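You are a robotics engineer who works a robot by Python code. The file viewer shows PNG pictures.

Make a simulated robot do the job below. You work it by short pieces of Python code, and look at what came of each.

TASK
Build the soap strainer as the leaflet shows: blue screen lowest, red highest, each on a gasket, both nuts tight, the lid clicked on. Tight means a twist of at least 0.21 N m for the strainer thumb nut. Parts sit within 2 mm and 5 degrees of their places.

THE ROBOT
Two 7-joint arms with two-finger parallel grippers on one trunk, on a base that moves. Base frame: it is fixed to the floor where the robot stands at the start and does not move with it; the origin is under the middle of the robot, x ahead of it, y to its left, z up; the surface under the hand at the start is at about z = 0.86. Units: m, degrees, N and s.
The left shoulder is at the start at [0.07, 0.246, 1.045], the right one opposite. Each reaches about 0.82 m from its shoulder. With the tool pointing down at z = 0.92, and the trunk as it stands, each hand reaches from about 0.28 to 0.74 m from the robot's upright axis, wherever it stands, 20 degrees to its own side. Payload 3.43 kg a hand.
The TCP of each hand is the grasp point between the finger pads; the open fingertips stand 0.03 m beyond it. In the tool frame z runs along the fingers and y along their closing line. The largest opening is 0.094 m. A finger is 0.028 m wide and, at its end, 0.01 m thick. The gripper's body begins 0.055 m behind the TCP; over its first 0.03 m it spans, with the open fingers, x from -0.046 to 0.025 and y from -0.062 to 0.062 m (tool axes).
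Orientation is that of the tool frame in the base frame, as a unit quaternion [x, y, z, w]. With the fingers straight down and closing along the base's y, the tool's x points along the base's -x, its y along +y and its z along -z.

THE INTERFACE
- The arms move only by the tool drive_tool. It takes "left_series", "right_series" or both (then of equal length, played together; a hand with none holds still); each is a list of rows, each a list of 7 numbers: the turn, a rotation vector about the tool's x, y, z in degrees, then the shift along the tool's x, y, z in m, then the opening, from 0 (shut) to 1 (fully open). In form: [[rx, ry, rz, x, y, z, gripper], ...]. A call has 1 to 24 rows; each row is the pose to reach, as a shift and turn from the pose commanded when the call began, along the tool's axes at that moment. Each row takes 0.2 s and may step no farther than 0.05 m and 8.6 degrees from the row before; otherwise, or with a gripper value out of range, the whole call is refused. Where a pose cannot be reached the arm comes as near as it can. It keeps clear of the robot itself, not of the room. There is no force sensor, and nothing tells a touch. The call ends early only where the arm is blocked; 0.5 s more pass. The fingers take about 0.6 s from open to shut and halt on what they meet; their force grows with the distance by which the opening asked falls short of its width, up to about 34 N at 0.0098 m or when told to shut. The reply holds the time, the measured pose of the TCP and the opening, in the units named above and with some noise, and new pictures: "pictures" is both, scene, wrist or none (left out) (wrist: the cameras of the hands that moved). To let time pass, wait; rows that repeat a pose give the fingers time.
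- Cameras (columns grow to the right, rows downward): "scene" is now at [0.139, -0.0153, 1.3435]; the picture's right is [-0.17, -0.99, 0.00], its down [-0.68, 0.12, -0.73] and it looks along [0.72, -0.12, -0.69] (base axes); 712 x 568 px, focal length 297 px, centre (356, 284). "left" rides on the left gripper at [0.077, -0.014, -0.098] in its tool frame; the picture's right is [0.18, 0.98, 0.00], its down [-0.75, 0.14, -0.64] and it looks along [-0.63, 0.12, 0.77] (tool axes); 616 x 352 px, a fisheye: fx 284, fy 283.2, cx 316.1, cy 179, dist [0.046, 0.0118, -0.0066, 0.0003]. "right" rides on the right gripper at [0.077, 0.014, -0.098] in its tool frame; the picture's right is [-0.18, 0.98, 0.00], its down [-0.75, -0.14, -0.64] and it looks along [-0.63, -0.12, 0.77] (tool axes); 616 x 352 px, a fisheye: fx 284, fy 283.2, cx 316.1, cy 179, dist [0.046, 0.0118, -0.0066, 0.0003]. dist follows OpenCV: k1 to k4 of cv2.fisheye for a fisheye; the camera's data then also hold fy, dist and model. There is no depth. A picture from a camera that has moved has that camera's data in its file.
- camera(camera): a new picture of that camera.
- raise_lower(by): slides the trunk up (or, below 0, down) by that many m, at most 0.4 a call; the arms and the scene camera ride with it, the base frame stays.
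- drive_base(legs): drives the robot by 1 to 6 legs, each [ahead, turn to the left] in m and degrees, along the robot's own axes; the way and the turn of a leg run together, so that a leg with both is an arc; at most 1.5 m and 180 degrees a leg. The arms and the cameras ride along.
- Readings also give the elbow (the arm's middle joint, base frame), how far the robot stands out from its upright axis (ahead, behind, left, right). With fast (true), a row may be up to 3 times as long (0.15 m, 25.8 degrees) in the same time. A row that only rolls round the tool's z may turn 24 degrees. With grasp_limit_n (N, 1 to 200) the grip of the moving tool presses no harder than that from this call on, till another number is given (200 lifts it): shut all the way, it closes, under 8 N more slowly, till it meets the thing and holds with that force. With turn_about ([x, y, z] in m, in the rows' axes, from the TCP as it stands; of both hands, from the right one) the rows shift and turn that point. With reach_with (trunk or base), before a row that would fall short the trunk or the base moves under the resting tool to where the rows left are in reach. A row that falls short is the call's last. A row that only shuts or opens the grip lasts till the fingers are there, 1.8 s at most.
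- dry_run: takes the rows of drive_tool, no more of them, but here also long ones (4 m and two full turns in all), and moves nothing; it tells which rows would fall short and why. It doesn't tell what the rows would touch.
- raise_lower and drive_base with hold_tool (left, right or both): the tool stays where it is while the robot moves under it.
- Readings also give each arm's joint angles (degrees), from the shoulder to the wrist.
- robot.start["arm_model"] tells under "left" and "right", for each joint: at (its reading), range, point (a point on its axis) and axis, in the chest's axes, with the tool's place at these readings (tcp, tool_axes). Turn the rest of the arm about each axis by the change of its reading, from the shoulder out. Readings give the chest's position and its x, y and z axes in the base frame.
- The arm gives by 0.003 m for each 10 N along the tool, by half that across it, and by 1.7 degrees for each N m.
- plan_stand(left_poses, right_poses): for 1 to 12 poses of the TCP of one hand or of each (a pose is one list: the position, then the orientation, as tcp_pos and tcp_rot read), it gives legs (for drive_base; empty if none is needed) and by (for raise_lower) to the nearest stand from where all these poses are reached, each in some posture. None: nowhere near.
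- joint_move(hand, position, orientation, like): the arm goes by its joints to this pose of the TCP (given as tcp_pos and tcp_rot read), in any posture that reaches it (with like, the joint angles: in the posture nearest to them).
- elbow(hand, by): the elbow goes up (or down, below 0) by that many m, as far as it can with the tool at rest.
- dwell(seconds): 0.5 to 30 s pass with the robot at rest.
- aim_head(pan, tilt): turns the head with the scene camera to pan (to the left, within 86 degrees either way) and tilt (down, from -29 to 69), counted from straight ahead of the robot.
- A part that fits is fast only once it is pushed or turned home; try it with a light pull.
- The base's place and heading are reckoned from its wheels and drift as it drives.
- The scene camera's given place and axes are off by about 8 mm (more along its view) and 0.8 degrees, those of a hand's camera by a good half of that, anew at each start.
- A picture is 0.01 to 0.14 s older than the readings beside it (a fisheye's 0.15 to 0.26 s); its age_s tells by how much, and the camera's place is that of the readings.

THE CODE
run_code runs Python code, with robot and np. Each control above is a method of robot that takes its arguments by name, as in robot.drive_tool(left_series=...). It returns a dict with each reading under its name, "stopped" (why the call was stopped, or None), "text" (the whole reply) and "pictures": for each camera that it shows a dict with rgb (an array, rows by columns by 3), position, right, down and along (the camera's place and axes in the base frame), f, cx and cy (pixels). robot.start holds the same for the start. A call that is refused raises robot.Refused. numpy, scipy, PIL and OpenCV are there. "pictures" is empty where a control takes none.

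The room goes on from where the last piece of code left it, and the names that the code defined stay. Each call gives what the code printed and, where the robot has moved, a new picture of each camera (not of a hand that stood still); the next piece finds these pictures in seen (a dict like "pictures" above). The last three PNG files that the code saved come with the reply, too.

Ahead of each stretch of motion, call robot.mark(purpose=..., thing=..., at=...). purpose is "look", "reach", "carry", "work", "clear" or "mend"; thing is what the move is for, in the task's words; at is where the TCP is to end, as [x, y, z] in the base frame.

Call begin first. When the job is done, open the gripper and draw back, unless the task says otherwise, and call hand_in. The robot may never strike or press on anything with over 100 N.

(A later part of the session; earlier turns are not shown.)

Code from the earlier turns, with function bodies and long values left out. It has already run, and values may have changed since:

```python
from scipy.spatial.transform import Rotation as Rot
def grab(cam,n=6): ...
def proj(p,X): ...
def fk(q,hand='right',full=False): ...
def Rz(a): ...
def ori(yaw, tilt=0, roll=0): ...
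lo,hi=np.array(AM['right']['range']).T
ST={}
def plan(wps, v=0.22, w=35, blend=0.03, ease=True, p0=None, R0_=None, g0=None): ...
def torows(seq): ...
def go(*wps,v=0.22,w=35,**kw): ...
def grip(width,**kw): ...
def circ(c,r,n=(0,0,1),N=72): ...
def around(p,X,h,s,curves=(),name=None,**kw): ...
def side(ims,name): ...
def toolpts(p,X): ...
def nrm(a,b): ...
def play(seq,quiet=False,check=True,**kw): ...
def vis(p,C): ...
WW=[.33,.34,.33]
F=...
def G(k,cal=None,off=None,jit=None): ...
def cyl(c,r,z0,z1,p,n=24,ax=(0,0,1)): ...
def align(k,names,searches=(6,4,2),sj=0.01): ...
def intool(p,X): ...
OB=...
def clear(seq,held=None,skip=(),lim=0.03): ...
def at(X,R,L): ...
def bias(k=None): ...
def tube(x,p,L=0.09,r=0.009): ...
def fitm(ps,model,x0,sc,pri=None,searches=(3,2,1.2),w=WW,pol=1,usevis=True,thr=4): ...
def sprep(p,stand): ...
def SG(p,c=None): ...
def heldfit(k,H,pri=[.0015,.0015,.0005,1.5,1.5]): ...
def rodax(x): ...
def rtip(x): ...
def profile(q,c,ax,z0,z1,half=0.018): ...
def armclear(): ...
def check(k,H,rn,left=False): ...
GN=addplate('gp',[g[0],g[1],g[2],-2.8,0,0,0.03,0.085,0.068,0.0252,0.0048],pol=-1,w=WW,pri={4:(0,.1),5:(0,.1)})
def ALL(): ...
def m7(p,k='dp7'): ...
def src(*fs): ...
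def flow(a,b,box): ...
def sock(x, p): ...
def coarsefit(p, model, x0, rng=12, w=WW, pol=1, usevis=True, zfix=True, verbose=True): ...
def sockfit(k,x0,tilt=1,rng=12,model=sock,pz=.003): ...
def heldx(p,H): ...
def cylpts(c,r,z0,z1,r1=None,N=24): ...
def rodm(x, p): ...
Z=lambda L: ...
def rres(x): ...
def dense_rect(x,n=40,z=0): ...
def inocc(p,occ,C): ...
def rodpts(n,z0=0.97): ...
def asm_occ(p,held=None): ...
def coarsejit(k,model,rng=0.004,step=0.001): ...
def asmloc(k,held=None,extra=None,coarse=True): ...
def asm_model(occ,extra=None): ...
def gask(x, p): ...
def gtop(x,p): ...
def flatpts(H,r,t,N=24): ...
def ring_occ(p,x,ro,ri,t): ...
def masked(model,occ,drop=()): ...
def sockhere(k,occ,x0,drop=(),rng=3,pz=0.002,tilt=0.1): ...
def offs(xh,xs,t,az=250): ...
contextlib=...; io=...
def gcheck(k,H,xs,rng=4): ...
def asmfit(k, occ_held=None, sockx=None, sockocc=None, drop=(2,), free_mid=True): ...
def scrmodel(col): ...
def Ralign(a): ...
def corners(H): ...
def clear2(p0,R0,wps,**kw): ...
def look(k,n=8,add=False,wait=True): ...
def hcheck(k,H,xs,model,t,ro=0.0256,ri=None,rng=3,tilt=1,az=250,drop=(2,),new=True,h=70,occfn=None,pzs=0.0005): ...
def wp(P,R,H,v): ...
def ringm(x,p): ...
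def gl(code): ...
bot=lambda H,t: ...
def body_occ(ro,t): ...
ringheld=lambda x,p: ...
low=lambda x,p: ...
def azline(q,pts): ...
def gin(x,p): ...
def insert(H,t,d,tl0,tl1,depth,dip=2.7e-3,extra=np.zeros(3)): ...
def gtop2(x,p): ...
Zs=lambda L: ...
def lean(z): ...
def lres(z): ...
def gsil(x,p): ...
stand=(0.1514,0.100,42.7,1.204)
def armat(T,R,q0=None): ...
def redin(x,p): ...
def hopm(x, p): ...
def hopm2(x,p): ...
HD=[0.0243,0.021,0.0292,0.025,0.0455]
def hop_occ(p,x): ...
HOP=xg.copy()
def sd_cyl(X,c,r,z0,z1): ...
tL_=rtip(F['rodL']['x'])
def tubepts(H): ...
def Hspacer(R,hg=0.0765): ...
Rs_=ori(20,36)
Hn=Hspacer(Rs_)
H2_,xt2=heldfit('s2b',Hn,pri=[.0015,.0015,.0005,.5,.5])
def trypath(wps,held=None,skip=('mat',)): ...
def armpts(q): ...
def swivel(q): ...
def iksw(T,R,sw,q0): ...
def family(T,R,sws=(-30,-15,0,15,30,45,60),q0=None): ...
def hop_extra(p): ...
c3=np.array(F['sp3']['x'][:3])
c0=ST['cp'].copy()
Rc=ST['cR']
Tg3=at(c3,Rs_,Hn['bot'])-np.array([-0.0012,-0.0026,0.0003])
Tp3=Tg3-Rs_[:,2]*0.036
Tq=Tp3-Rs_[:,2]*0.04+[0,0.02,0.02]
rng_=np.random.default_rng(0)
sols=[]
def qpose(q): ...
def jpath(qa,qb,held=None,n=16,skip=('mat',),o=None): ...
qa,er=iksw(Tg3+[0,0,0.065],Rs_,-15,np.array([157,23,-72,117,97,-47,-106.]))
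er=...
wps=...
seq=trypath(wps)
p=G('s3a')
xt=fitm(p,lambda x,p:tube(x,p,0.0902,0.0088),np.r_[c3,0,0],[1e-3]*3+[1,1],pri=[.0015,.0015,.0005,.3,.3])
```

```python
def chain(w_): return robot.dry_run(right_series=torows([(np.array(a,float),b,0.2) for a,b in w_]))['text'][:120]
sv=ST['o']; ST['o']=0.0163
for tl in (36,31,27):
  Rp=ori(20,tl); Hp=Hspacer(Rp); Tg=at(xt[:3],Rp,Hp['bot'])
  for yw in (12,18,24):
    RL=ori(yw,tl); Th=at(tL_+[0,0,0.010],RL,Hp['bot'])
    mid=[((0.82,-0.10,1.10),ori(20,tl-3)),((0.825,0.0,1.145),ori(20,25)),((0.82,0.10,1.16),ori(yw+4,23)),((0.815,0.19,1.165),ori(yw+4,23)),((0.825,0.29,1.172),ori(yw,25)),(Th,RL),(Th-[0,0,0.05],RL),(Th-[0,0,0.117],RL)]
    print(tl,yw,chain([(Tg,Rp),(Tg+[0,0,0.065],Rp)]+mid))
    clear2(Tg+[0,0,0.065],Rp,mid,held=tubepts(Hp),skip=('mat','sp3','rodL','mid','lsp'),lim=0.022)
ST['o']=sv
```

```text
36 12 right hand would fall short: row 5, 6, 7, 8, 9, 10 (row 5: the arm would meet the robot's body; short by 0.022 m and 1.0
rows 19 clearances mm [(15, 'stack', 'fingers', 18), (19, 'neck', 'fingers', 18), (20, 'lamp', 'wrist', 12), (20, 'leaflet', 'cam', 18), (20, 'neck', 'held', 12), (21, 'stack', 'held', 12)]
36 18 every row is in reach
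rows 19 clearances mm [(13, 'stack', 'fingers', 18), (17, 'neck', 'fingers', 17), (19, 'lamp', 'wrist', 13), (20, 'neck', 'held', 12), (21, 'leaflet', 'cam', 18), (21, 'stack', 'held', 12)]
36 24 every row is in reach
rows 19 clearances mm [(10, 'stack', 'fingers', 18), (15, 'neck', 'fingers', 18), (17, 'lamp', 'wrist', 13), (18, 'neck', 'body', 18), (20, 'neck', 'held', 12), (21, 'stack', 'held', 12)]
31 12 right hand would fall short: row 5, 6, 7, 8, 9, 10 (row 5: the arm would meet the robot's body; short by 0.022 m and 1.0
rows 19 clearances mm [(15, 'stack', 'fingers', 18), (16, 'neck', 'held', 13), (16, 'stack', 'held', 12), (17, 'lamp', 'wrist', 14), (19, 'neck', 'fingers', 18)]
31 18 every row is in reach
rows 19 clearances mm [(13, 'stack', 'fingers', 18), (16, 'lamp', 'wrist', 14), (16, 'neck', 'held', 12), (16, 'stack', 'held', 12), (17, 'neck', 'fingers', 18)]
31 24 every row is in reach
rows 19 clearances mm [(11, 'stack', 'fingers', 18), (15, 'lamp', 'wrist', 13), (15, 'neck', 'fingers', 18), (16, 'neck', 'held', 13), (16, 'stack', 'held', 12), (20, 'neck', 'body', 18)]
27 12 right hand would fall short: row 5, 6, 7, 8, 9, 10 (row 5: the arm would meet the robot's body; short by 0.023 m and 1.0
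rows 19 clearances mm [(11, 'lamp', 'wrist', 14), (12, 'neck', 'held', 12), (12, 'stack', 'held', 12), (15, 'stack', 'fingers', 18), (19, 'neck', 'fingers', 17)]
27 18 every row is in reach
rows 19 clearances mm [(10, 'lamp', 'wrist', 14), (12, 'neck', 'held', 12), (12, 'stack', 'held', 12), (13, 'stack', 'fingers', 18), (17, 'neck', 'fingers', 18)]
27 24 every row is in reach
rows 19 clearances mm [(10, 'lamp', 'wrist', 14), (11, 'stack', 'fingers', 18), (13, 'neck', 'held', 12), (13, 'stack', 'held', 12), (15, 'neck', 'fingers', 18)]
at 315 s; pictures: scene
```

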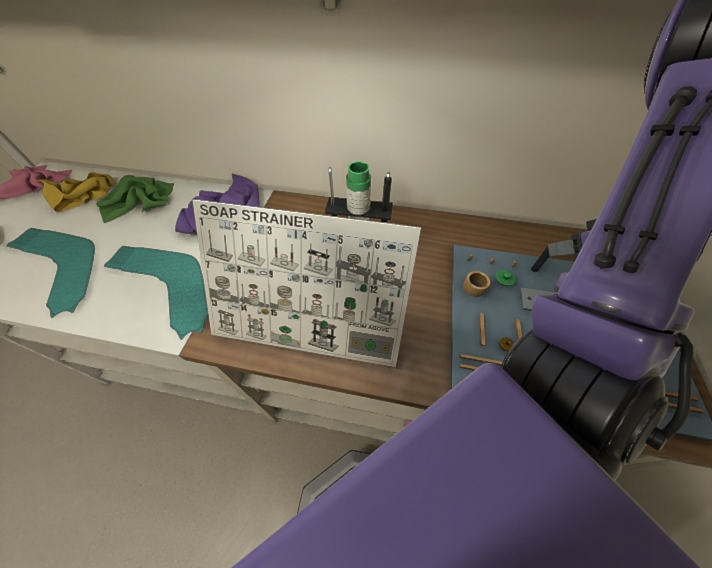

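```python
Tg=at(xt[:3],Rs_,Hn['bot'])-bias('s3a')+[0,-0.0003,-0.0003]
go((Tg,Rs_,0.030,0.07))
grip(0.0,grasp_limit_n=10)
p=look('s3b',add=True)
F['sp3']['t1']='s3b'; F['sp3b']['t1']='s3b'
align('s3b',GN+['lid'],searches=(3,2),sj=0.0015); print(bias('s3b'))
H3_,xt3=heldfit('s3b',H2_,pri=[.0015,.0015,.0005,.5,.5])
p=G('s3b'); print(xt3)
side([around(p,c3+[0,0,0.05],110,3.6,[c[m] for c,m in tube(xt3,p,0.0902,0.0088)],gain=1.4)],'a.png')
OB.pop('sp3',None); HELD=tubepts(H3_); c0=ST['cp'].copy()
for yw in (18,20,22):
    RL=ori(yw,36); Th=at(tL_+[0,0,0.010],RL,H3_['bot'])-np.array([0.8,-2.3,2.0])*1e-3
    mid=[(c0+[0,0,0.065],None,None,0.1),((0.82,-0.10,1.10),ori(20,31)),((0.825,0.0,1.145),ori(21,25)),((0.815,0.10,1.16),ori(yw+4,23)),((0.808,0.19,1.165),ori(yw+4,23)),((0.815,0.29,1.174),ori(yw+1,26),None,0.18),(Th+[-0.018,0,0.003],ori(yw,35),None,0.12),(Th,RL,None,0.07)]
    print(yw); trypath(mid,HELD); trypath(mid+[(Th-[0,0,0.117],RL)],HELD,skip=('mat','rodL','mid','lsp'))
```

```text
t 316.8 stopped None tcp [ 0.7931 -0.2441  0.968 ] err mm [-1.5 -1.4  1.4] deg [ 0.07  0.06 -0.12] open 0.0299 q [149.8, 37.1, -74.1, 109.1, 106.1, -54.0, -115.0] elbow [0.5873, -0.102, 1.3872] chest z 1.2055
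t 318.1 stopped None tcp [ 0.7927 -0.2443  0.9677] err mm [-1.9 -1.6  1.1] deg [ 0.07  0.06 -0.12] open 0.0163 q [149.8, 37.2, -74.2, 109.1, 106.1, -54.1, -115.0] elbow [0.5873, -0.102, 1.3872] chest z 1.2056
s3b tcp [ 0.7925 -0.2437  0.9671] vs cmd mm [-2.1 -1.   0.5] [ 0.19  0.16 -0.13]
align s3b [ 0.5 -1.9 -0.6] [('lid', 24, 0.21)]
[-0.0016 -0.0029 -0.0002]
fit [ 0.8067 -0.241   0.8704 -0.0979  0.0111] sd [0.0002 0.0001 0.0002 0.4268 0.2013] n 64 med 0.1 inl 1.0
{'bot': array([ 0.0447, -0.0005,  0.0862]), 'ax': array([-0.5856,  0.0035, -0.8106])} shift mm [-1.28 -0.42 -0.12]
[ 0.8067 -0.241   0.8704 -0.0979  0.0111]
18
rows 21 clearances mm [(12, 'rodL', 'held', 20), (24, 'lamp', 'wrist', 16), (28, 'neck', 'held', 15), (28, 'stack', 'held', 15)]
every row is in reach
rows 24 clearances mm [(16, 'stack', 'fingers', 23), (20, 'leaflet', 'cam', 22), (20, 'neck', 'fingers', 23), (22, 'neck', 'body', 23), (24, 'lamp', 'wrist', 16), (28, 'neck', 'held', 16), (28, 'stack', 'held', 16)]
every row is in reach
20
rows 21 clearances mm [(12, 'rodL', 'held', 20), (24, 'lamp', 'wrist', 16), (28, 'neck', 'held', 15), (28, 'stack', 'held', 15)]
every row is in reach
rows 24 clearances mm [(15, 'stack', 'fingers', 23), (20, 'neck', 'fingers', 22), (21, 'leaflet', 'cam', 22), (21, 'neck', 'body', 23), (24, 'lamp', 'wrist', 16), (28, 'neck', 'held', 16), (28, 'stack', 'held', 16)]
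every row is in reach
22
rows 21 clearances mm [(12, 'rodL', 'held', 20), (23, 'lamp', 'wrist', 16), (28, 'neck', 'held', 15), (28, 'stack', 'held', 15)]
every row is in reach
rows 24 clearances mm [(14, 'stack', 'fingers', 23), (19, 'neck', 'body', 23), (19, 'neck', 'fingers', 23), (22, 'leaflet', 'cam', 22), (23, 'lamp', 'wrist', 17), (28, 'neck', 'held', 16), (28, 'stack', 'held', 16)]
every row is in reach
at 319 s; pictures: scene, right, a.png
```

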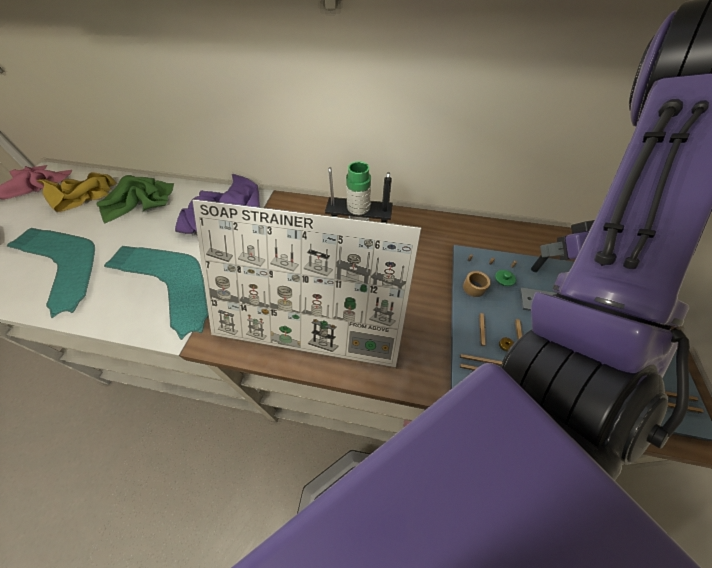

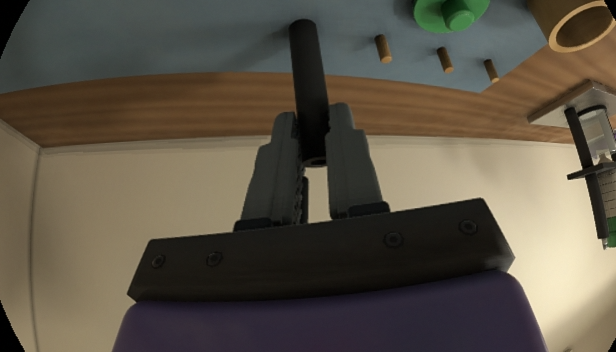

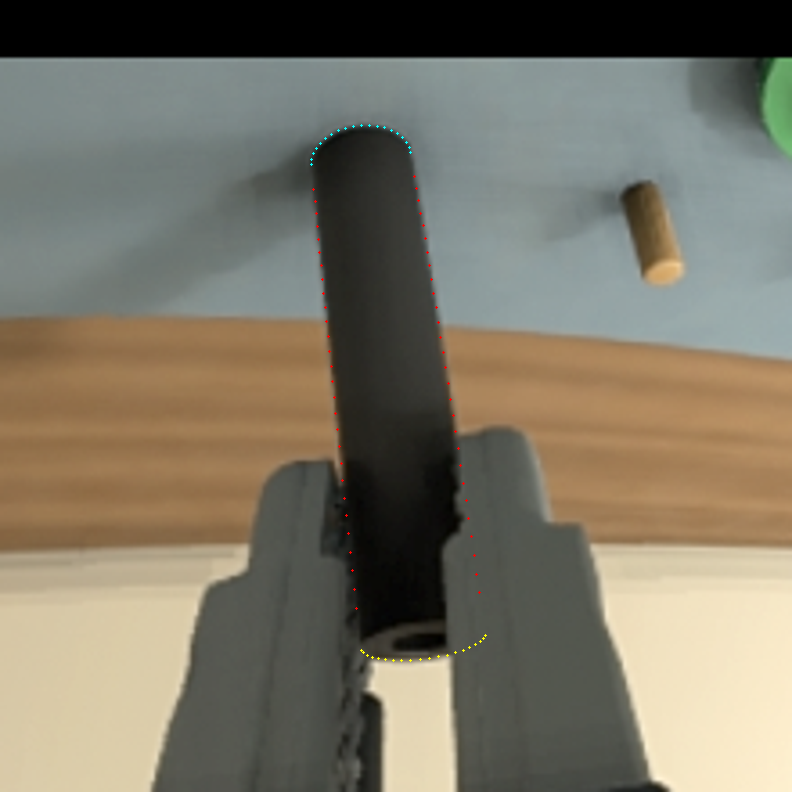

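```python
yw=21
RL=ori(yw,36); Th=at(tL_+[0,0,0.010],RL,H3_['bot'])-np.array([0.8,-2.3,2.0])*1e-3
mid=[(c0+[0,0,0.065],None,None,0.1),((0.82,-0.10,1.10),ori(20,31)),((0.825,0.0,1.145),ori(21,25)),((0.815,0.10,1.16),ori(yw+4,23)),((0.808,0.19,1.165),ori(yw+4,23)),((0.815,0.29,1.174),ori(yw+1,26),None,0.18),(Th+[-0.018,0,0.003],ori(yw,35),None,0.12),(Th,RL,None,0.07)]
seq=trypath(mid,HELD)
robot.mark(purpose='carry',thing='upper spacer',at=list(Th-[0,0,0.117]))
play(seq); armclear()
p=look('s3c')
p,m=asmloc('s3c',HELD,hop_extra)
H3b,xt=heldfit('s3c',H3_,pri=[.0015,.0015,.0005,.5,.5])
check('s3c',H3b,'rodL',left=True)
```

```text
rows 21 clearances mm [(12, 'rodL', 'held', 20), (23, 'lamp', 'wrist', 16), (28, 'neck', 'held', 15), (28, 'stack', 'held', 15)]
every row is in reach
t 323.3 stopped None tcp [0.8585 0.2928 1.184 ] err mm [ 1.2 -2.7  2.9] deg [-0.14 -0.16 -0.33] open 0.0161 q [148.7, -13.6, -21.3, 86.8, 32.9, -37.8, 10.7] elbow [0.4582, 0.1247, 1.4343] chest z 1.2057
forearm axis to leaflet mm 235 to lamp 86 q6 -37.8
s3c tcp [0.8583 0.2931 1.1836] vs cmd mm [ 1.  -2.5  2.5] [ 0.1  -0.2  -0.32]
coarse jit mm [ 1. -1. -2.]
jit [-0.     -0.0011 -0.0012  0.0294  0.0253 -0.0013] sd [0.0004 0.0002 0.0004 0.1265 0.1428 0.138 ] [(0, 0), (0, 0), (22, 0.55), (4, 0.63), (0, 0), (6, 0.06), (30, 0.29), (48, 0.31), (8, 0.39), (3, 0.1), (0, 0), (0, 0)]
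true-cmd mm [ 0.9 -3.6  1.3]
fit [ 0.8702  0.2959  1.0863 -0.4771  0.1022] sd [0.0009 0.0004 0.0005 0.4738 0.2744] n 36 med 0.26 inl 0.75
{'bot': array([ 0.0466, -0.0005,  0.085 ]), 'ax': array([-0.5844,  0.0049, -0.8115])} shift mm [ 1.83 -0.02 -1.26]
model offset mm [-1.64 -2.06  9.28]
hand tube 1.9 18.8 rod 1.6 11.4 diff mm 0.3 [ 0.2638 -0.9646  0.    ]
scene tube -0.1 16.9 rod -0.1 12.9 diff mm -0.0 [ 0.2404 -0.9707  0.    ]
left tube 7.0 18.0 rod 5.8 5.4 diff mm 1.2 [-0.4478 -0.8941  0.    ]
at 324 s; pictures: scene, right, a.png, b.png
```

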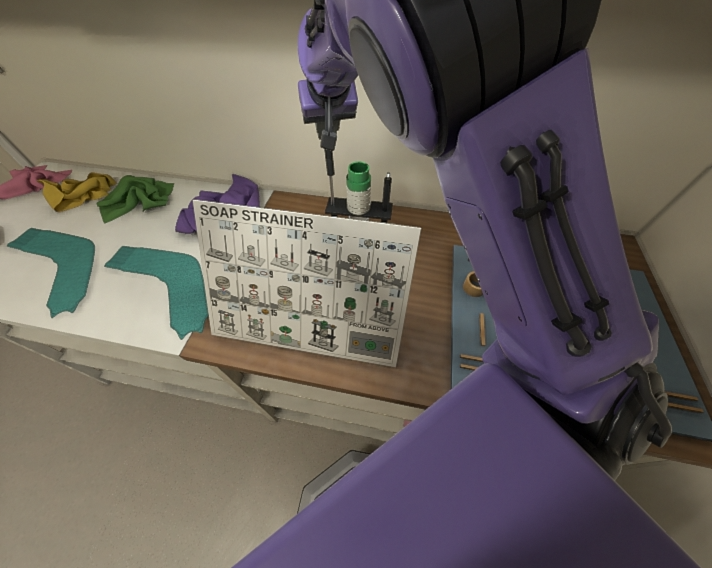

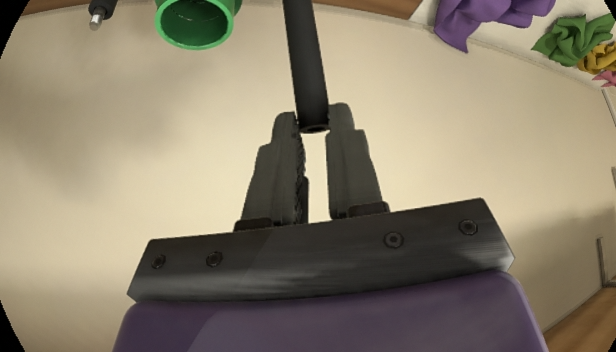

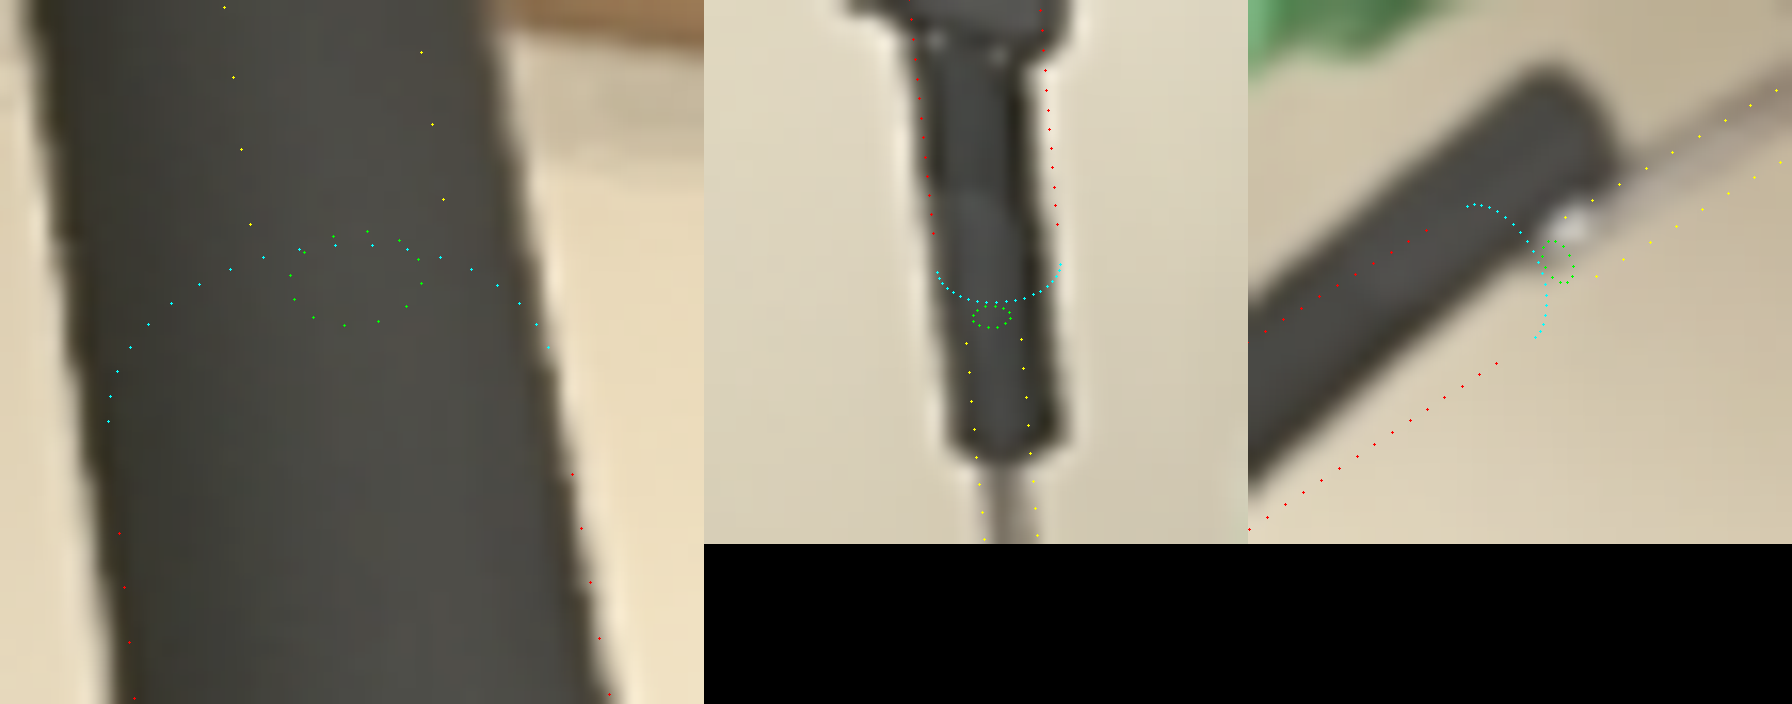

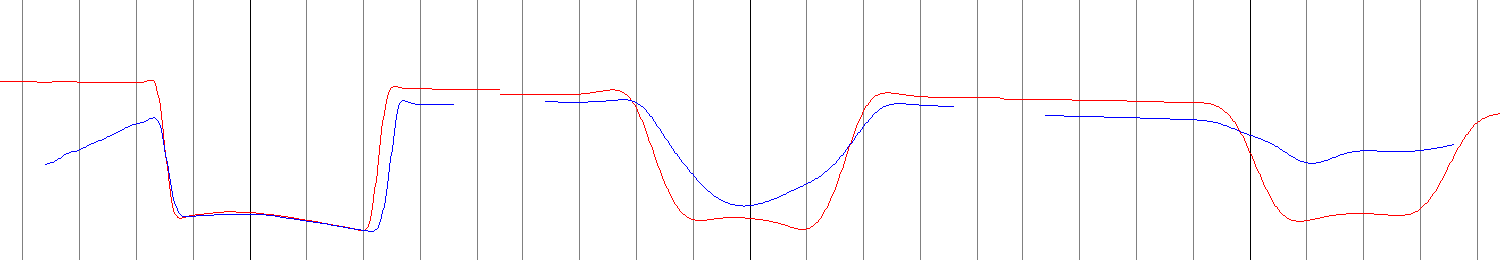

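```python
pH=G('s3c'); S=SG(sprep(grab('scene',12),ST['stand'])); Lq=sprep(grab('left',12),ST['stand'])
side([around(pH,ST['p']+ST['R'][:,2]*0.03,60,6,[],gain=1.6),around(Lq,tL_+[0,0,0.04],45,8,[],gain=1.3),around(S,tL_+[0,0,0.04],45,8,[],gain=1.3)],'a.png')
print(robot.dwell.__doc__)
print(ST['r']['right_opening'])
```

```text
None
0.0161
at 324 s; pictures: none, as the robot has not moved
```

```python
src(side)
ims=[around(pH,ST['p']+ST['R'][:,2]*0.03,60,6,[],gain=1.6),around(Lq,tL_+[0,0,0.04],45,8,[],gain=1.3),around(S,tL_+[0,0,0.04],45,8,[],gain=1.3)]
side(ims,'c.png')
import os; print(os.getcwd(),[(f,os.path.getmtime(f)) for f in os.listdir('.') if f.endswith('png')][:20])
```

```text
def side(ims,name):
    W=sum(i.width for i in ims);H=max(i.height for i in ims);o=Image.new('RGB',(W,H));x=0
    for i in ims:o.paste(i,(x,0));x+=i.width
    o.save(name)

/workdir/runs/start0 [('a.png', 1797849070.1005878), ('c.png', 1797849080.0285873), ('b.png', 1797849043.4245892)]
at 324 s; pictures: none, as the robot has not moved
```

View /workdir/runs/start0/c.png

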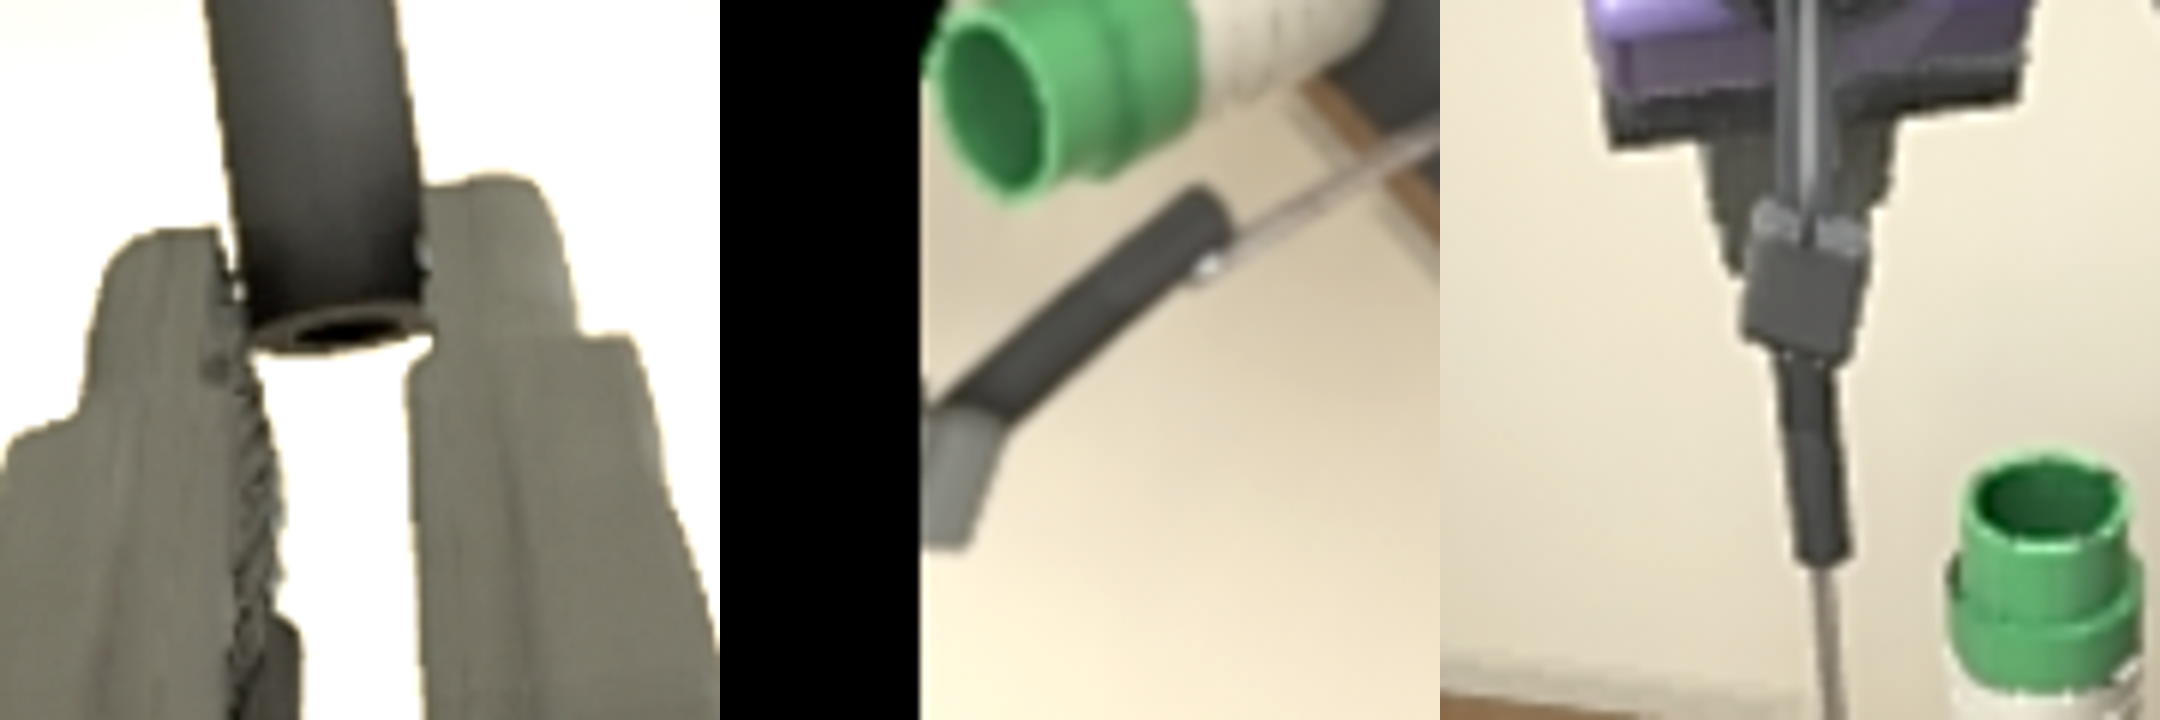

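```python
import copy
def camfix(q,occpts,searches=(4,2.5,1.5,1.2)):
    # turn a fixed camera a little so that the hopper lies on its edges
    q=dict(q); x=np.r_[HOP[:3],0,0,HD]
    xs=coarsefit(q,hopm,x,5,usevis=False,verbose=False)
    for it in range(2):
        x2=xs if it==0 else x
        with contextlib.redirect_stdout(io.StringIO()):
            x2=fitm([q],hopm,x2,[1e-3]*3+[1,1]+[1e-3]*5,pri=[.004,.004,.004,.01,.01]+[1e-5]*5,searches=(2,1.5,1.2),usevis=False)
        a=x2[:3]-[0,0,0.02]-q['position']; b=x[:3]-[0,0,0.02]-q['position']; a/=np.linalg.norm(a); b/=np.linalg.norm(b)
        Rr_=Rot.from_rotvec(np.cross(a,b)).as_matrix()
        for k_ in('right','down','along'): q[k_]=Rr_@np.array(q[k_])
        print('turned deg',np.degrees(np.linalg.norm(np.cross(a,b))).round(3))
    return q
print(Lq.keys()); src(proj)
L2=camfix(Lq,None); S2=camfix(S,None)
xh_=np.r_[HOP[:3],0,0,HD]
def rodc(q,n='rodL'): x=F[n]['x']; return [cyl(np.array(x[:3]),0.004,0.11,x[5]-0.004,q,20,rodax(x)),circ(rtip(x),0.003,N=12)]
side([around(q,tL_+[0,-0.03,0.01],50,8,[C[k_] for C,k_,o in hopm(xh_,q) if k_.sum()>1]+rodc(q),gain=1.1) for q in(L2,S2)],'a.png')
```

```text
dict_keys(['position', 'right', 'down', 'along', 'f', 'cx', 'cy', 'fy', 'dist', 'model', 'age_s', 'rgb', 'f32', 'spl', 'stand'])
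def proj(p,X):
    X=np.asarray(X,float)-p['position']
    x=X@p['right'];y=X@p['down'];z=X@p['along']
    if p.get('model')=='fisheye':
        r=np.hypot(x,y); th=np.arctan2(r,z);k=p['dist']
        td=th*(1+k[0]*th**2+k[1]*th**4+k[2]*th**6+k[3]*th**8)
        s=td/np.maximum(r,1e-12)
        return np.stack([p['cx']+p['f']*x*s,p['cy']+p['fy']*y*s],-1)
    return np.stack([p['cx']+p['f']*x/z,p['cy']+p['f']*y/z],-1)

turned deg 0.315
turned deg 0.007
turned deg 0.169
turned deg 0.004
at 324 s; pictures: a.png
```

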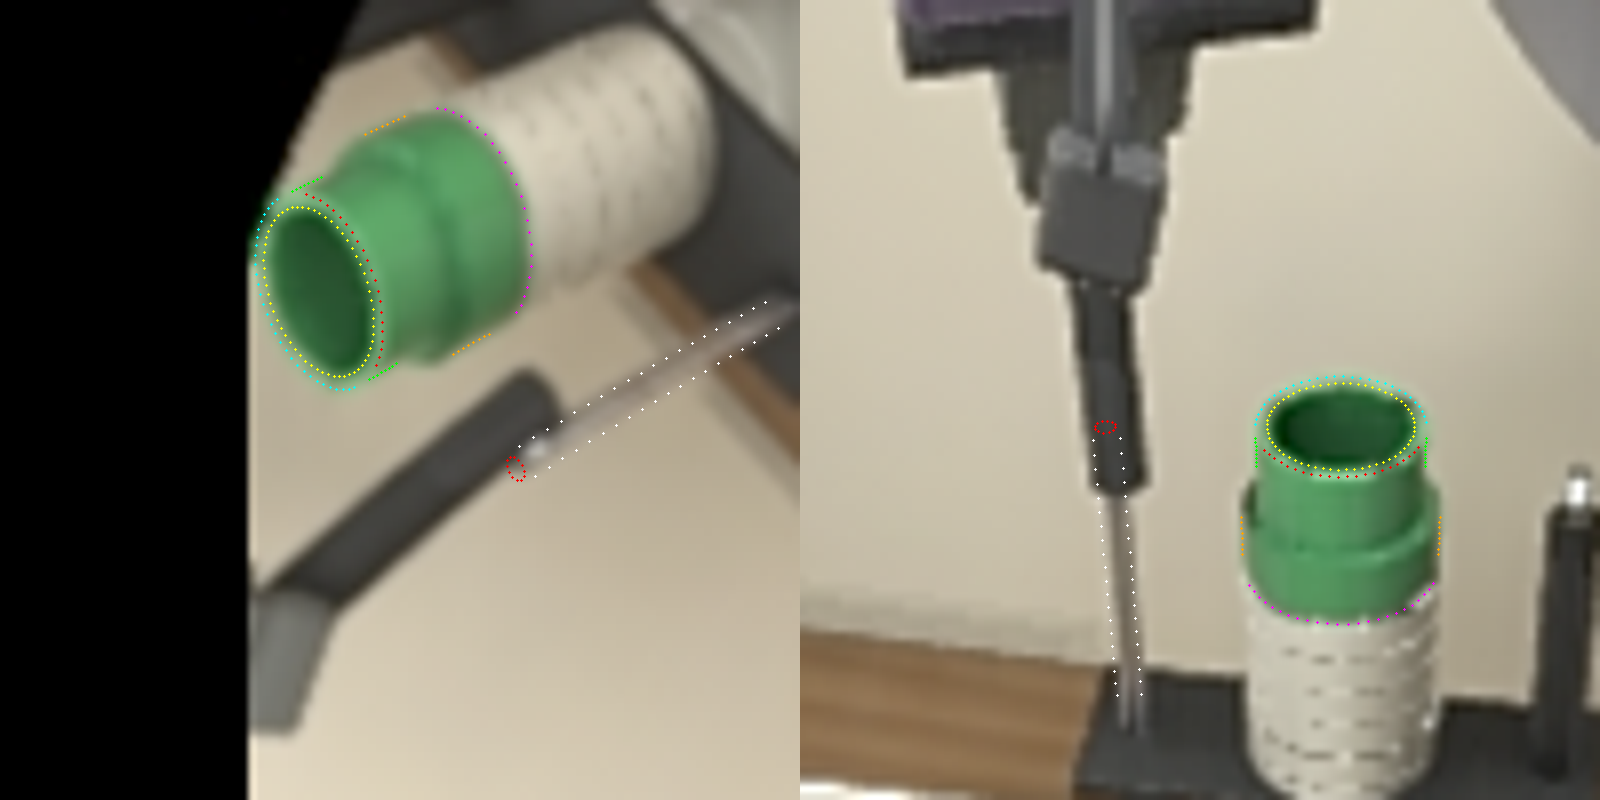

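```python
def rodfix(q,n='rodL',z0=-0.075,z1=-0.03):
    q=dict(q); t=rtip(F[n]['x'])
    for it in range(2):
        s,I,u=profile(q,t,rodax(F[n]['x']),z0,z1,half=0.016); g=I.mean(1)
        bg=np.interp(s,[s[0],s[-1]],[g[:12].mean(),g[-12:].mean()]); d=np.clip(bg-g,0,None); d=np.where(d>0.25*d.max(),d-0.25*d.max(),0); c=(d*s).sum()/d.sum()
        m=t+[0,0,(z0+z1)/2]; a=m+u*c-q['position']; b=m-q['position']; a/=np.linalg.norm(a); b/=np.linalg.norm(b); Rr_=Rot.from_rotvec(np.cross(a,b)).as_matrix()
        for k_ in('right','down','along'): q[k_]=Rr_@np.array(q[k_])
        print('rod off mm',round(c*1000,2))
    return q
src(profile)
L3=rodfix(L2); S3=rodfix(S2,z0=-0.07,z1=-0.035)
def tubem(x,p):
    o=tube(x,p,0.0902,0.0088); ax=nrm(x[3],x[4]); c=np.array(x[:3])
    if 'tp' in p:
        T=circ(c+ax*0.0902,0.0088,ax,N=40); ft=((p['position']-T)*(T-c-ax*0.0902)).sum(1)>0
        return [(C,m&vis(p,C)) for C,m in o]
    C=o[0][0]; h=(C-c)@ax
    return [(C,o[0][1]&(h<0.068)),o[1]]
x0=np.r_[tL_+[-0.0145,-0.005,-0.007],10,3.5]
print(x0)
side([around(pH,ST['p']+ST['R'][:,2]*0.04,70,4.5,[c[m] for c,m in tubem(x0,pH)],gain=1.1)]+[around(q,tL_+[0,0,0.035],40,8,[c[m] for c,m in tubem(x0,q)]+rodc(q),gain=1.1) for q in(L3,S3)],'a.png')
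```

```text
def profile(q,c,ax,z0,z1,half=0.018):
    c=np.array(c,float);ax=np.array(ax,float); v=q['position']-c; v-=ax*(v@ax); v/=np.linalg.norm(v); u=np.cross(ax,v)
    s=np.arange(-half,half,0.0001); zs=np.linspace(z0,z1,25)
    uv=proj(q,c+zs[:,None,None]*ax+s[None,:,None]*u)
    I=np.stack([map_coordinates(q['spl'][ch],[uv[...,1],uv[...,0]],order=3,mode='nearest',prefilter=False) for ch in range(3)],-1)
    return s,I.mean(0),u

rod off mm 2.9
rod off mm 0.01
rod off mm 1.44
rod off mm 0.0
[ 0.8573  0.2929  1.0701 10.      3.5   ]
at 324 s; pictures: a.png
```

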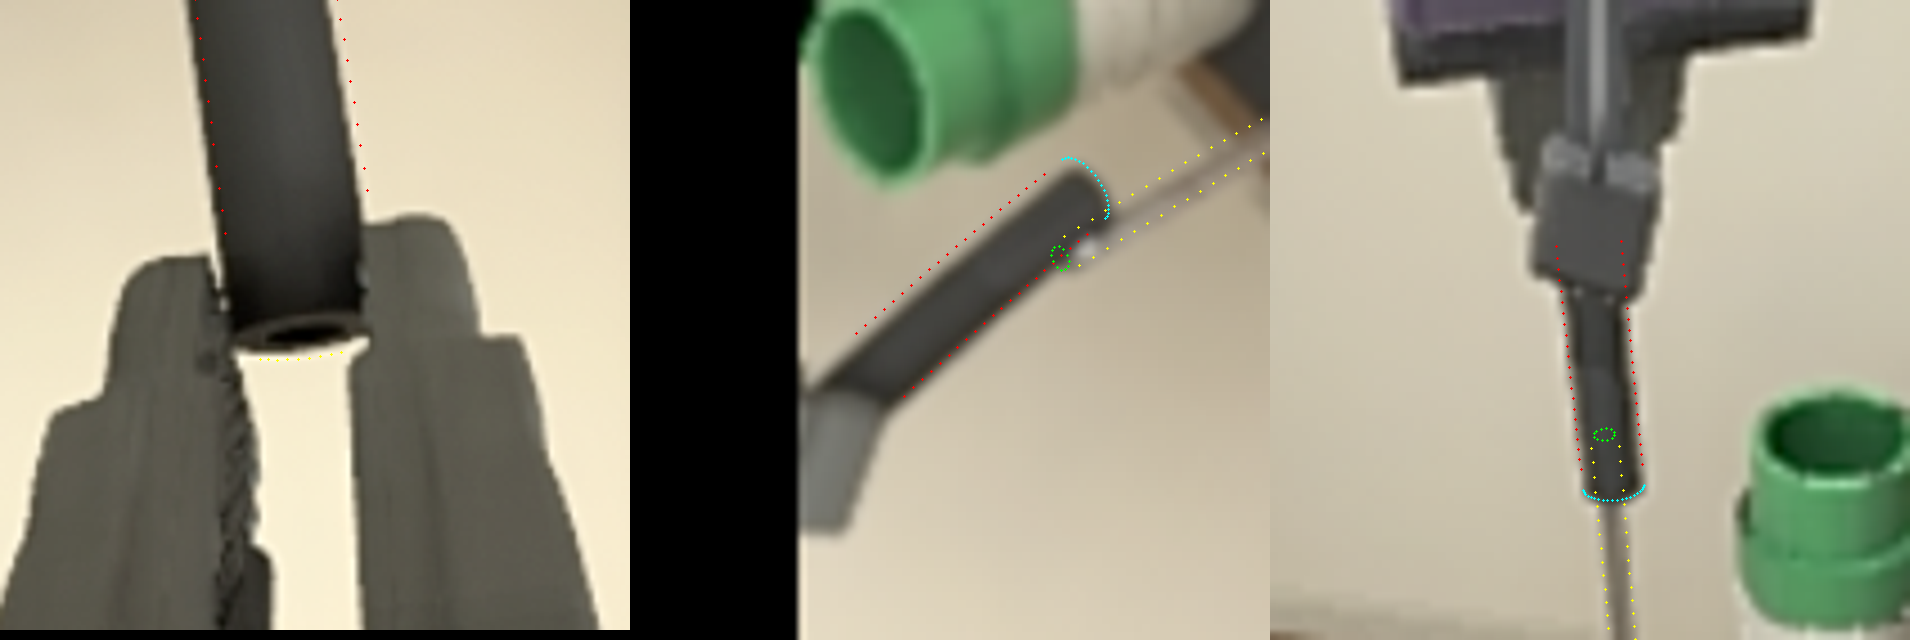

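```python
def tubem(x,p):
    o=tube(x,p,0.0902,0.0088); ax=nrm(x[3],x[4]); c=np.array(x[:3])
    if 'tp' in p:
        I=circ(c+ax*0.0902,0.0048,ax,N=24)
        return [(C,m&vis(p,C)) for C,m in o]+[(I,np.abs((I-c-ax*0.0902)@p['tR'][:,1])<0.0035,dict(w=WW,pol=1,thr=4))]
    C=o[0][0]; h=(C-c)@ax
    return [(C,o[0][1]&(h<(0.068 if p.get('model')=='fisheye' else 0.05))&(h>0.012)),o[1]]
for qs in ([pH,L2,S2],[pH,L3,S3],[pH]):
    xt=fitm(qs,tubem,x0,[1e-3]*3+[1,1],pri=[.005,.005,.005,5,5],searches=(3,2,1.5,1.2),usevis=False)
    a=nrm(xt[3],xt[4]); print('bottom-tip',((xt[:3]-tL_)*1000).round(1),'top in tool',intool(pH,xt[:3]+a*0.0902),'bot in tool',intool(pH,xt[:3]),'ax',a@pH['tR'],np.degrees(np.arctan2(-(a@pH['tR'])[0],-(a@pH['tR'])[2])))
    if len(qs)==3 and qs[1] is L2: xbest=xt.copy()
side([around(pH,ST['p']+ST['R'][:,2]*0.04,70,4.5,[it[0][it[1]] for it in tubem(xbest,pH)],gain=1.1)]+[around(q,tL_+[0,0,0.035],40,8,[c[m] for c,m in tubem(xbest,q)]+rodc(q),gain=1.1) for q in(L2,S2)],'a.png')
```

```text
fit [0.8585 0.2918 1.069  9.1977 3.5235] sd [0.0004 0.0001 0.0002 0.4542 0.1861] n 169 med 0.18 inl 0.97
bottom-tip [-13.4  -6.2  -8. ] top in tool [ 0.0019 -0.0002  0.0289] bot in tool [ 0.0668 -0.0003  0.0916] ax [-0.7193  0.0007 -0.6947] 45.99658253662588
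fit [0.8616 0.2931 1.0674 9.5714 3.1735] sd [0.0004 0.0002 0.0002 0.48   0.2344] n 166 med 0.29 inl 0.78
bottom-tip [-10.2  -4.9  -9.7] top in tool [-0.0001 -0.0008  0.0325] bot in tool [ 0.065  -0.0002  0.0949] ax [-0.722  -0.0073 -0.6918] 46.224663018187314
fit [ 0.8572  0.2914  1.0692 10.1937  3.8446] sd [0.001  0.0003 0.0004 0.724  0.2482] n 61 med 0.11 inl 1.0
bottom-tip [-14.6  -6.6  -7.9] top in tool [ 0.0018 -0.0002  0.0293] bot in tool [ 0.0678 -0.0002  0.0907] ax [-0.7318 -0.0004 -0.6816] 47.03480445733738
at 324 s; pictures: a.png
```

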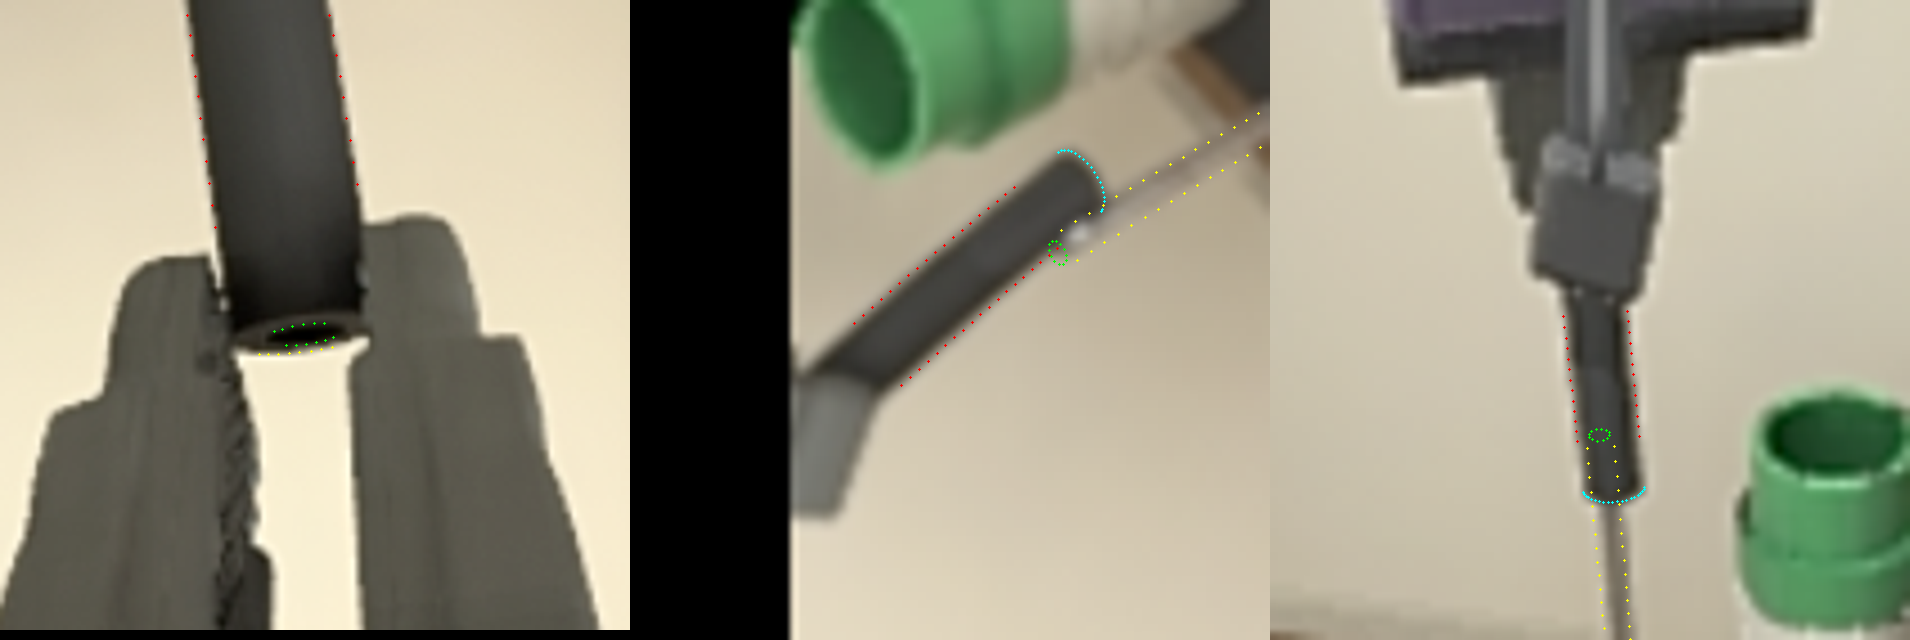

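```python
xt=xbest; a=nrm(xt[3],xt[4]); xt[:2]+=0.0005*np.array([0.93,0.36])
H4=dict(bot=intool(pH,xt[:3]),ax=a@pH['tR']); top4=H4['bot']+H4['ax']*0.0902; HELD=tubepts(H4)
b4=bias('s3c'); c1=ST['cp'].copy(); f21=np.array([np.cos(np.radians(21)),np.sin(np.radians(21)),0])
for tl in (46,43,40):
    R46=ori(21,tl)
    Tt=at(tL_+[0,0,0.006],R46,H4['bot'])-b4
    Te=Tt-[0,0,0.112]
    wps=[(c1-0.003*f21+[0,0,0.001],None,None,0.02),(c1-0.003*f21+[0,0,0.016],None,None,0.025),(Tt+[0,0,0.002],R46,None,0.025),(Tt,R46,None,0.02)]
    print(tl,Tt); seq=plan(wps,w=10); clear(seq,held=HELD,skip=('mat',)); print(robot.dry_run(right_series=torows(seq))['text'][:200])
    print(chain([w_[:2] if w_[1] is not None else (w_[0],ST['cR']) for w_ in wps]+[(Tt-[0,0,0.04],R46),(Tt-[0,0,0.08],R46),(Te,R46)]))
    clear2(Tt,R46,[(Te,R46)],held=HELD,skip=('mat','rodL','mid','lsp')); armat(Te,R46)
```

```text
46 [0.8521 0.2946 1.1934]
rows 11 clearances mm [(1, 'rodL', 'held', 0), (14, 'lamp', 'wrist', 3)]
every row is in reach
every row is in reach
rows 5 clearances mm [(14, 'leaflet', 'cam', 3), (18, 'stack', 'fingers', 4), (20, 'neck', 'fingers', 3)]
[142.7 -12.  -14.7  99.   25.2  -3.2   1.1] 0.0 elbow [0.4775 0.1376 1.4134] leaflet axis clearance 114
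43 [0.8576 0.2967 1.1943]
rows 10 clearances mm [(1, 'rodL', 'held', 0), (14, 'lamp', 'wrist', 4)]
every row is in reach
every row is in reach
rows 5 clearances mm [(19, 'leaflet', 'cam', 4), (19, 'stack', 'fingers', 4), (20, 'neck', 'fingers', 4)]
[141.5 -11.9 -16.1  95.6  28.   -9.6   1.5] 0.0 elbow [0.4815 0.1399 1.4094] leaflet axis clearance 127
40 [0.8631 0.2989 1.1948]
rows 8 clearances mm [(1, 'rodL', 'held', 0), (14, 'lamp', 'wrist', 4)]
every row is in reach
every row is in reach
rows 5 clearances mm [(20, 'neck', 'fingers', 4), (20, 'stack', 'fingers', 4), (26, 'leaflet', 'cam', 4), (27, 'lamp', 'wrist', 0), (29, 'neck', 'body', 4)]
[140.  -11.8 -17.6  92.   30.1 -15.9   2.9] 0.0 elbow [0.4863 0.1425 1.4044] leaflet axis clearance 140
at 324 s; pictures: scene
```

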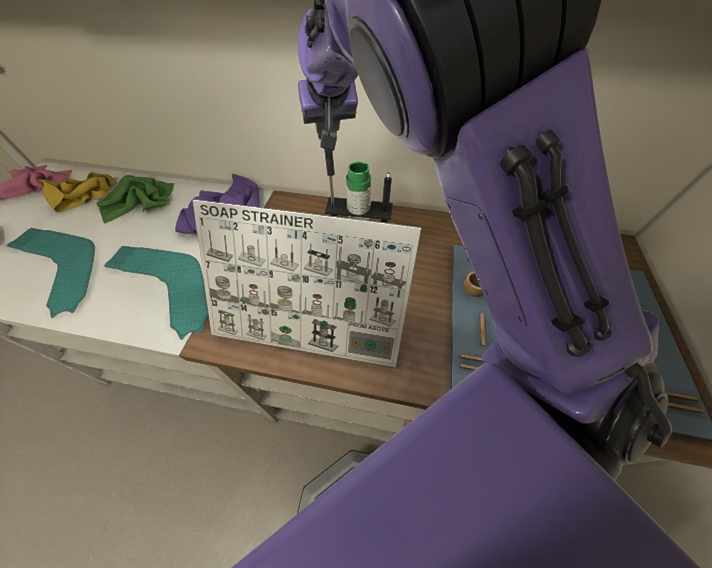

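```python
R45=ori(21,45); Tt=at(tL_+[0,0,0.007],R45,H4['bot'])-b4
wps=[(c1-0.003*f21+[0,0,0.001],None,None,0.02),(c1-0.003*f21+[0,0,0.015],None,None,0.025),(Tt+[0,0,0.001],R45,None,0.025),(Tt,R45,None,0.02)]
robot.mark(purpose='mend',thing='upper spacer',at=list(Tt+b4))
go(*wps,w=10)
pH=look('s3d'); S=SG(sprep(grab('scene',12),ST['stand'])); Lq=sprep(grab('left',12),ST['stand'])
pH,m=asmloc('s3d',HELD,hop_extra)
L2=camfix(Lq,None); S2=camfix(S,None)
def hx(p,H):
    a=p['tR']@H['ax']; return np.r_[toolpts(p,H['bot']),np.degrees(np.arctan(a[:2]/a[2]))]
x0=hx(pH,H4); print(x0)
side([around(pH,ST['p']+ST['R'][:,2]*0.04,70,4.5,[it[0][it[1]] for it in tubem(x0,pH)],gain=1.1)]+[around(q,tL_+[0,0,0.035],40,8,[c[m] for c,m in tubem(x0,q)]+rodc(q),gain=1.1) for q in(L2,S2)],'a.png')
```

```text
t 326.1 stopped None tcp [0.8552 0.2932 1.1958] err mm [ 1.3 -2.1  1.1] deg [ 0.04  0.17 -0.38] open 0.0161 q [152.6, -15.9, -19.9, 93.7, 31.7, -24.6, 5.7] elbow [0.4394, 0.1229, 1.4412] chest z 1.2057
s3d tcp [0.8551 0.2937 1.1957] vs cmd mm [ 1.2 -1.6  1.1] [ 0.16  0.16 -0.27]
coarse jit mm [ 4. -2. -3.]
jit [ 0.0008 -0.0011 -0.0008  0.0377  0.0001 -0.0214] sd [0.0008 0.0004 0.0006 0.1384 0.1469 0.1423] [(0, 0), (0, 0), (22, 0.41), (0, 0), (0, 0), (0, 0), (27, 0.25), (26, 0.6), (0, 0), (0, 0), (0, 0), (0, 0)]
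true-cmd mm [ 2.  -2.7  0.3]
turned deg 0.312
turned deg 0.008
turned deg 0.166
turned deg 0.002
[0.8725 0.2991 1.083  1.1259 0.2428]
at 327 s; pictures: scene, right, a.png
```

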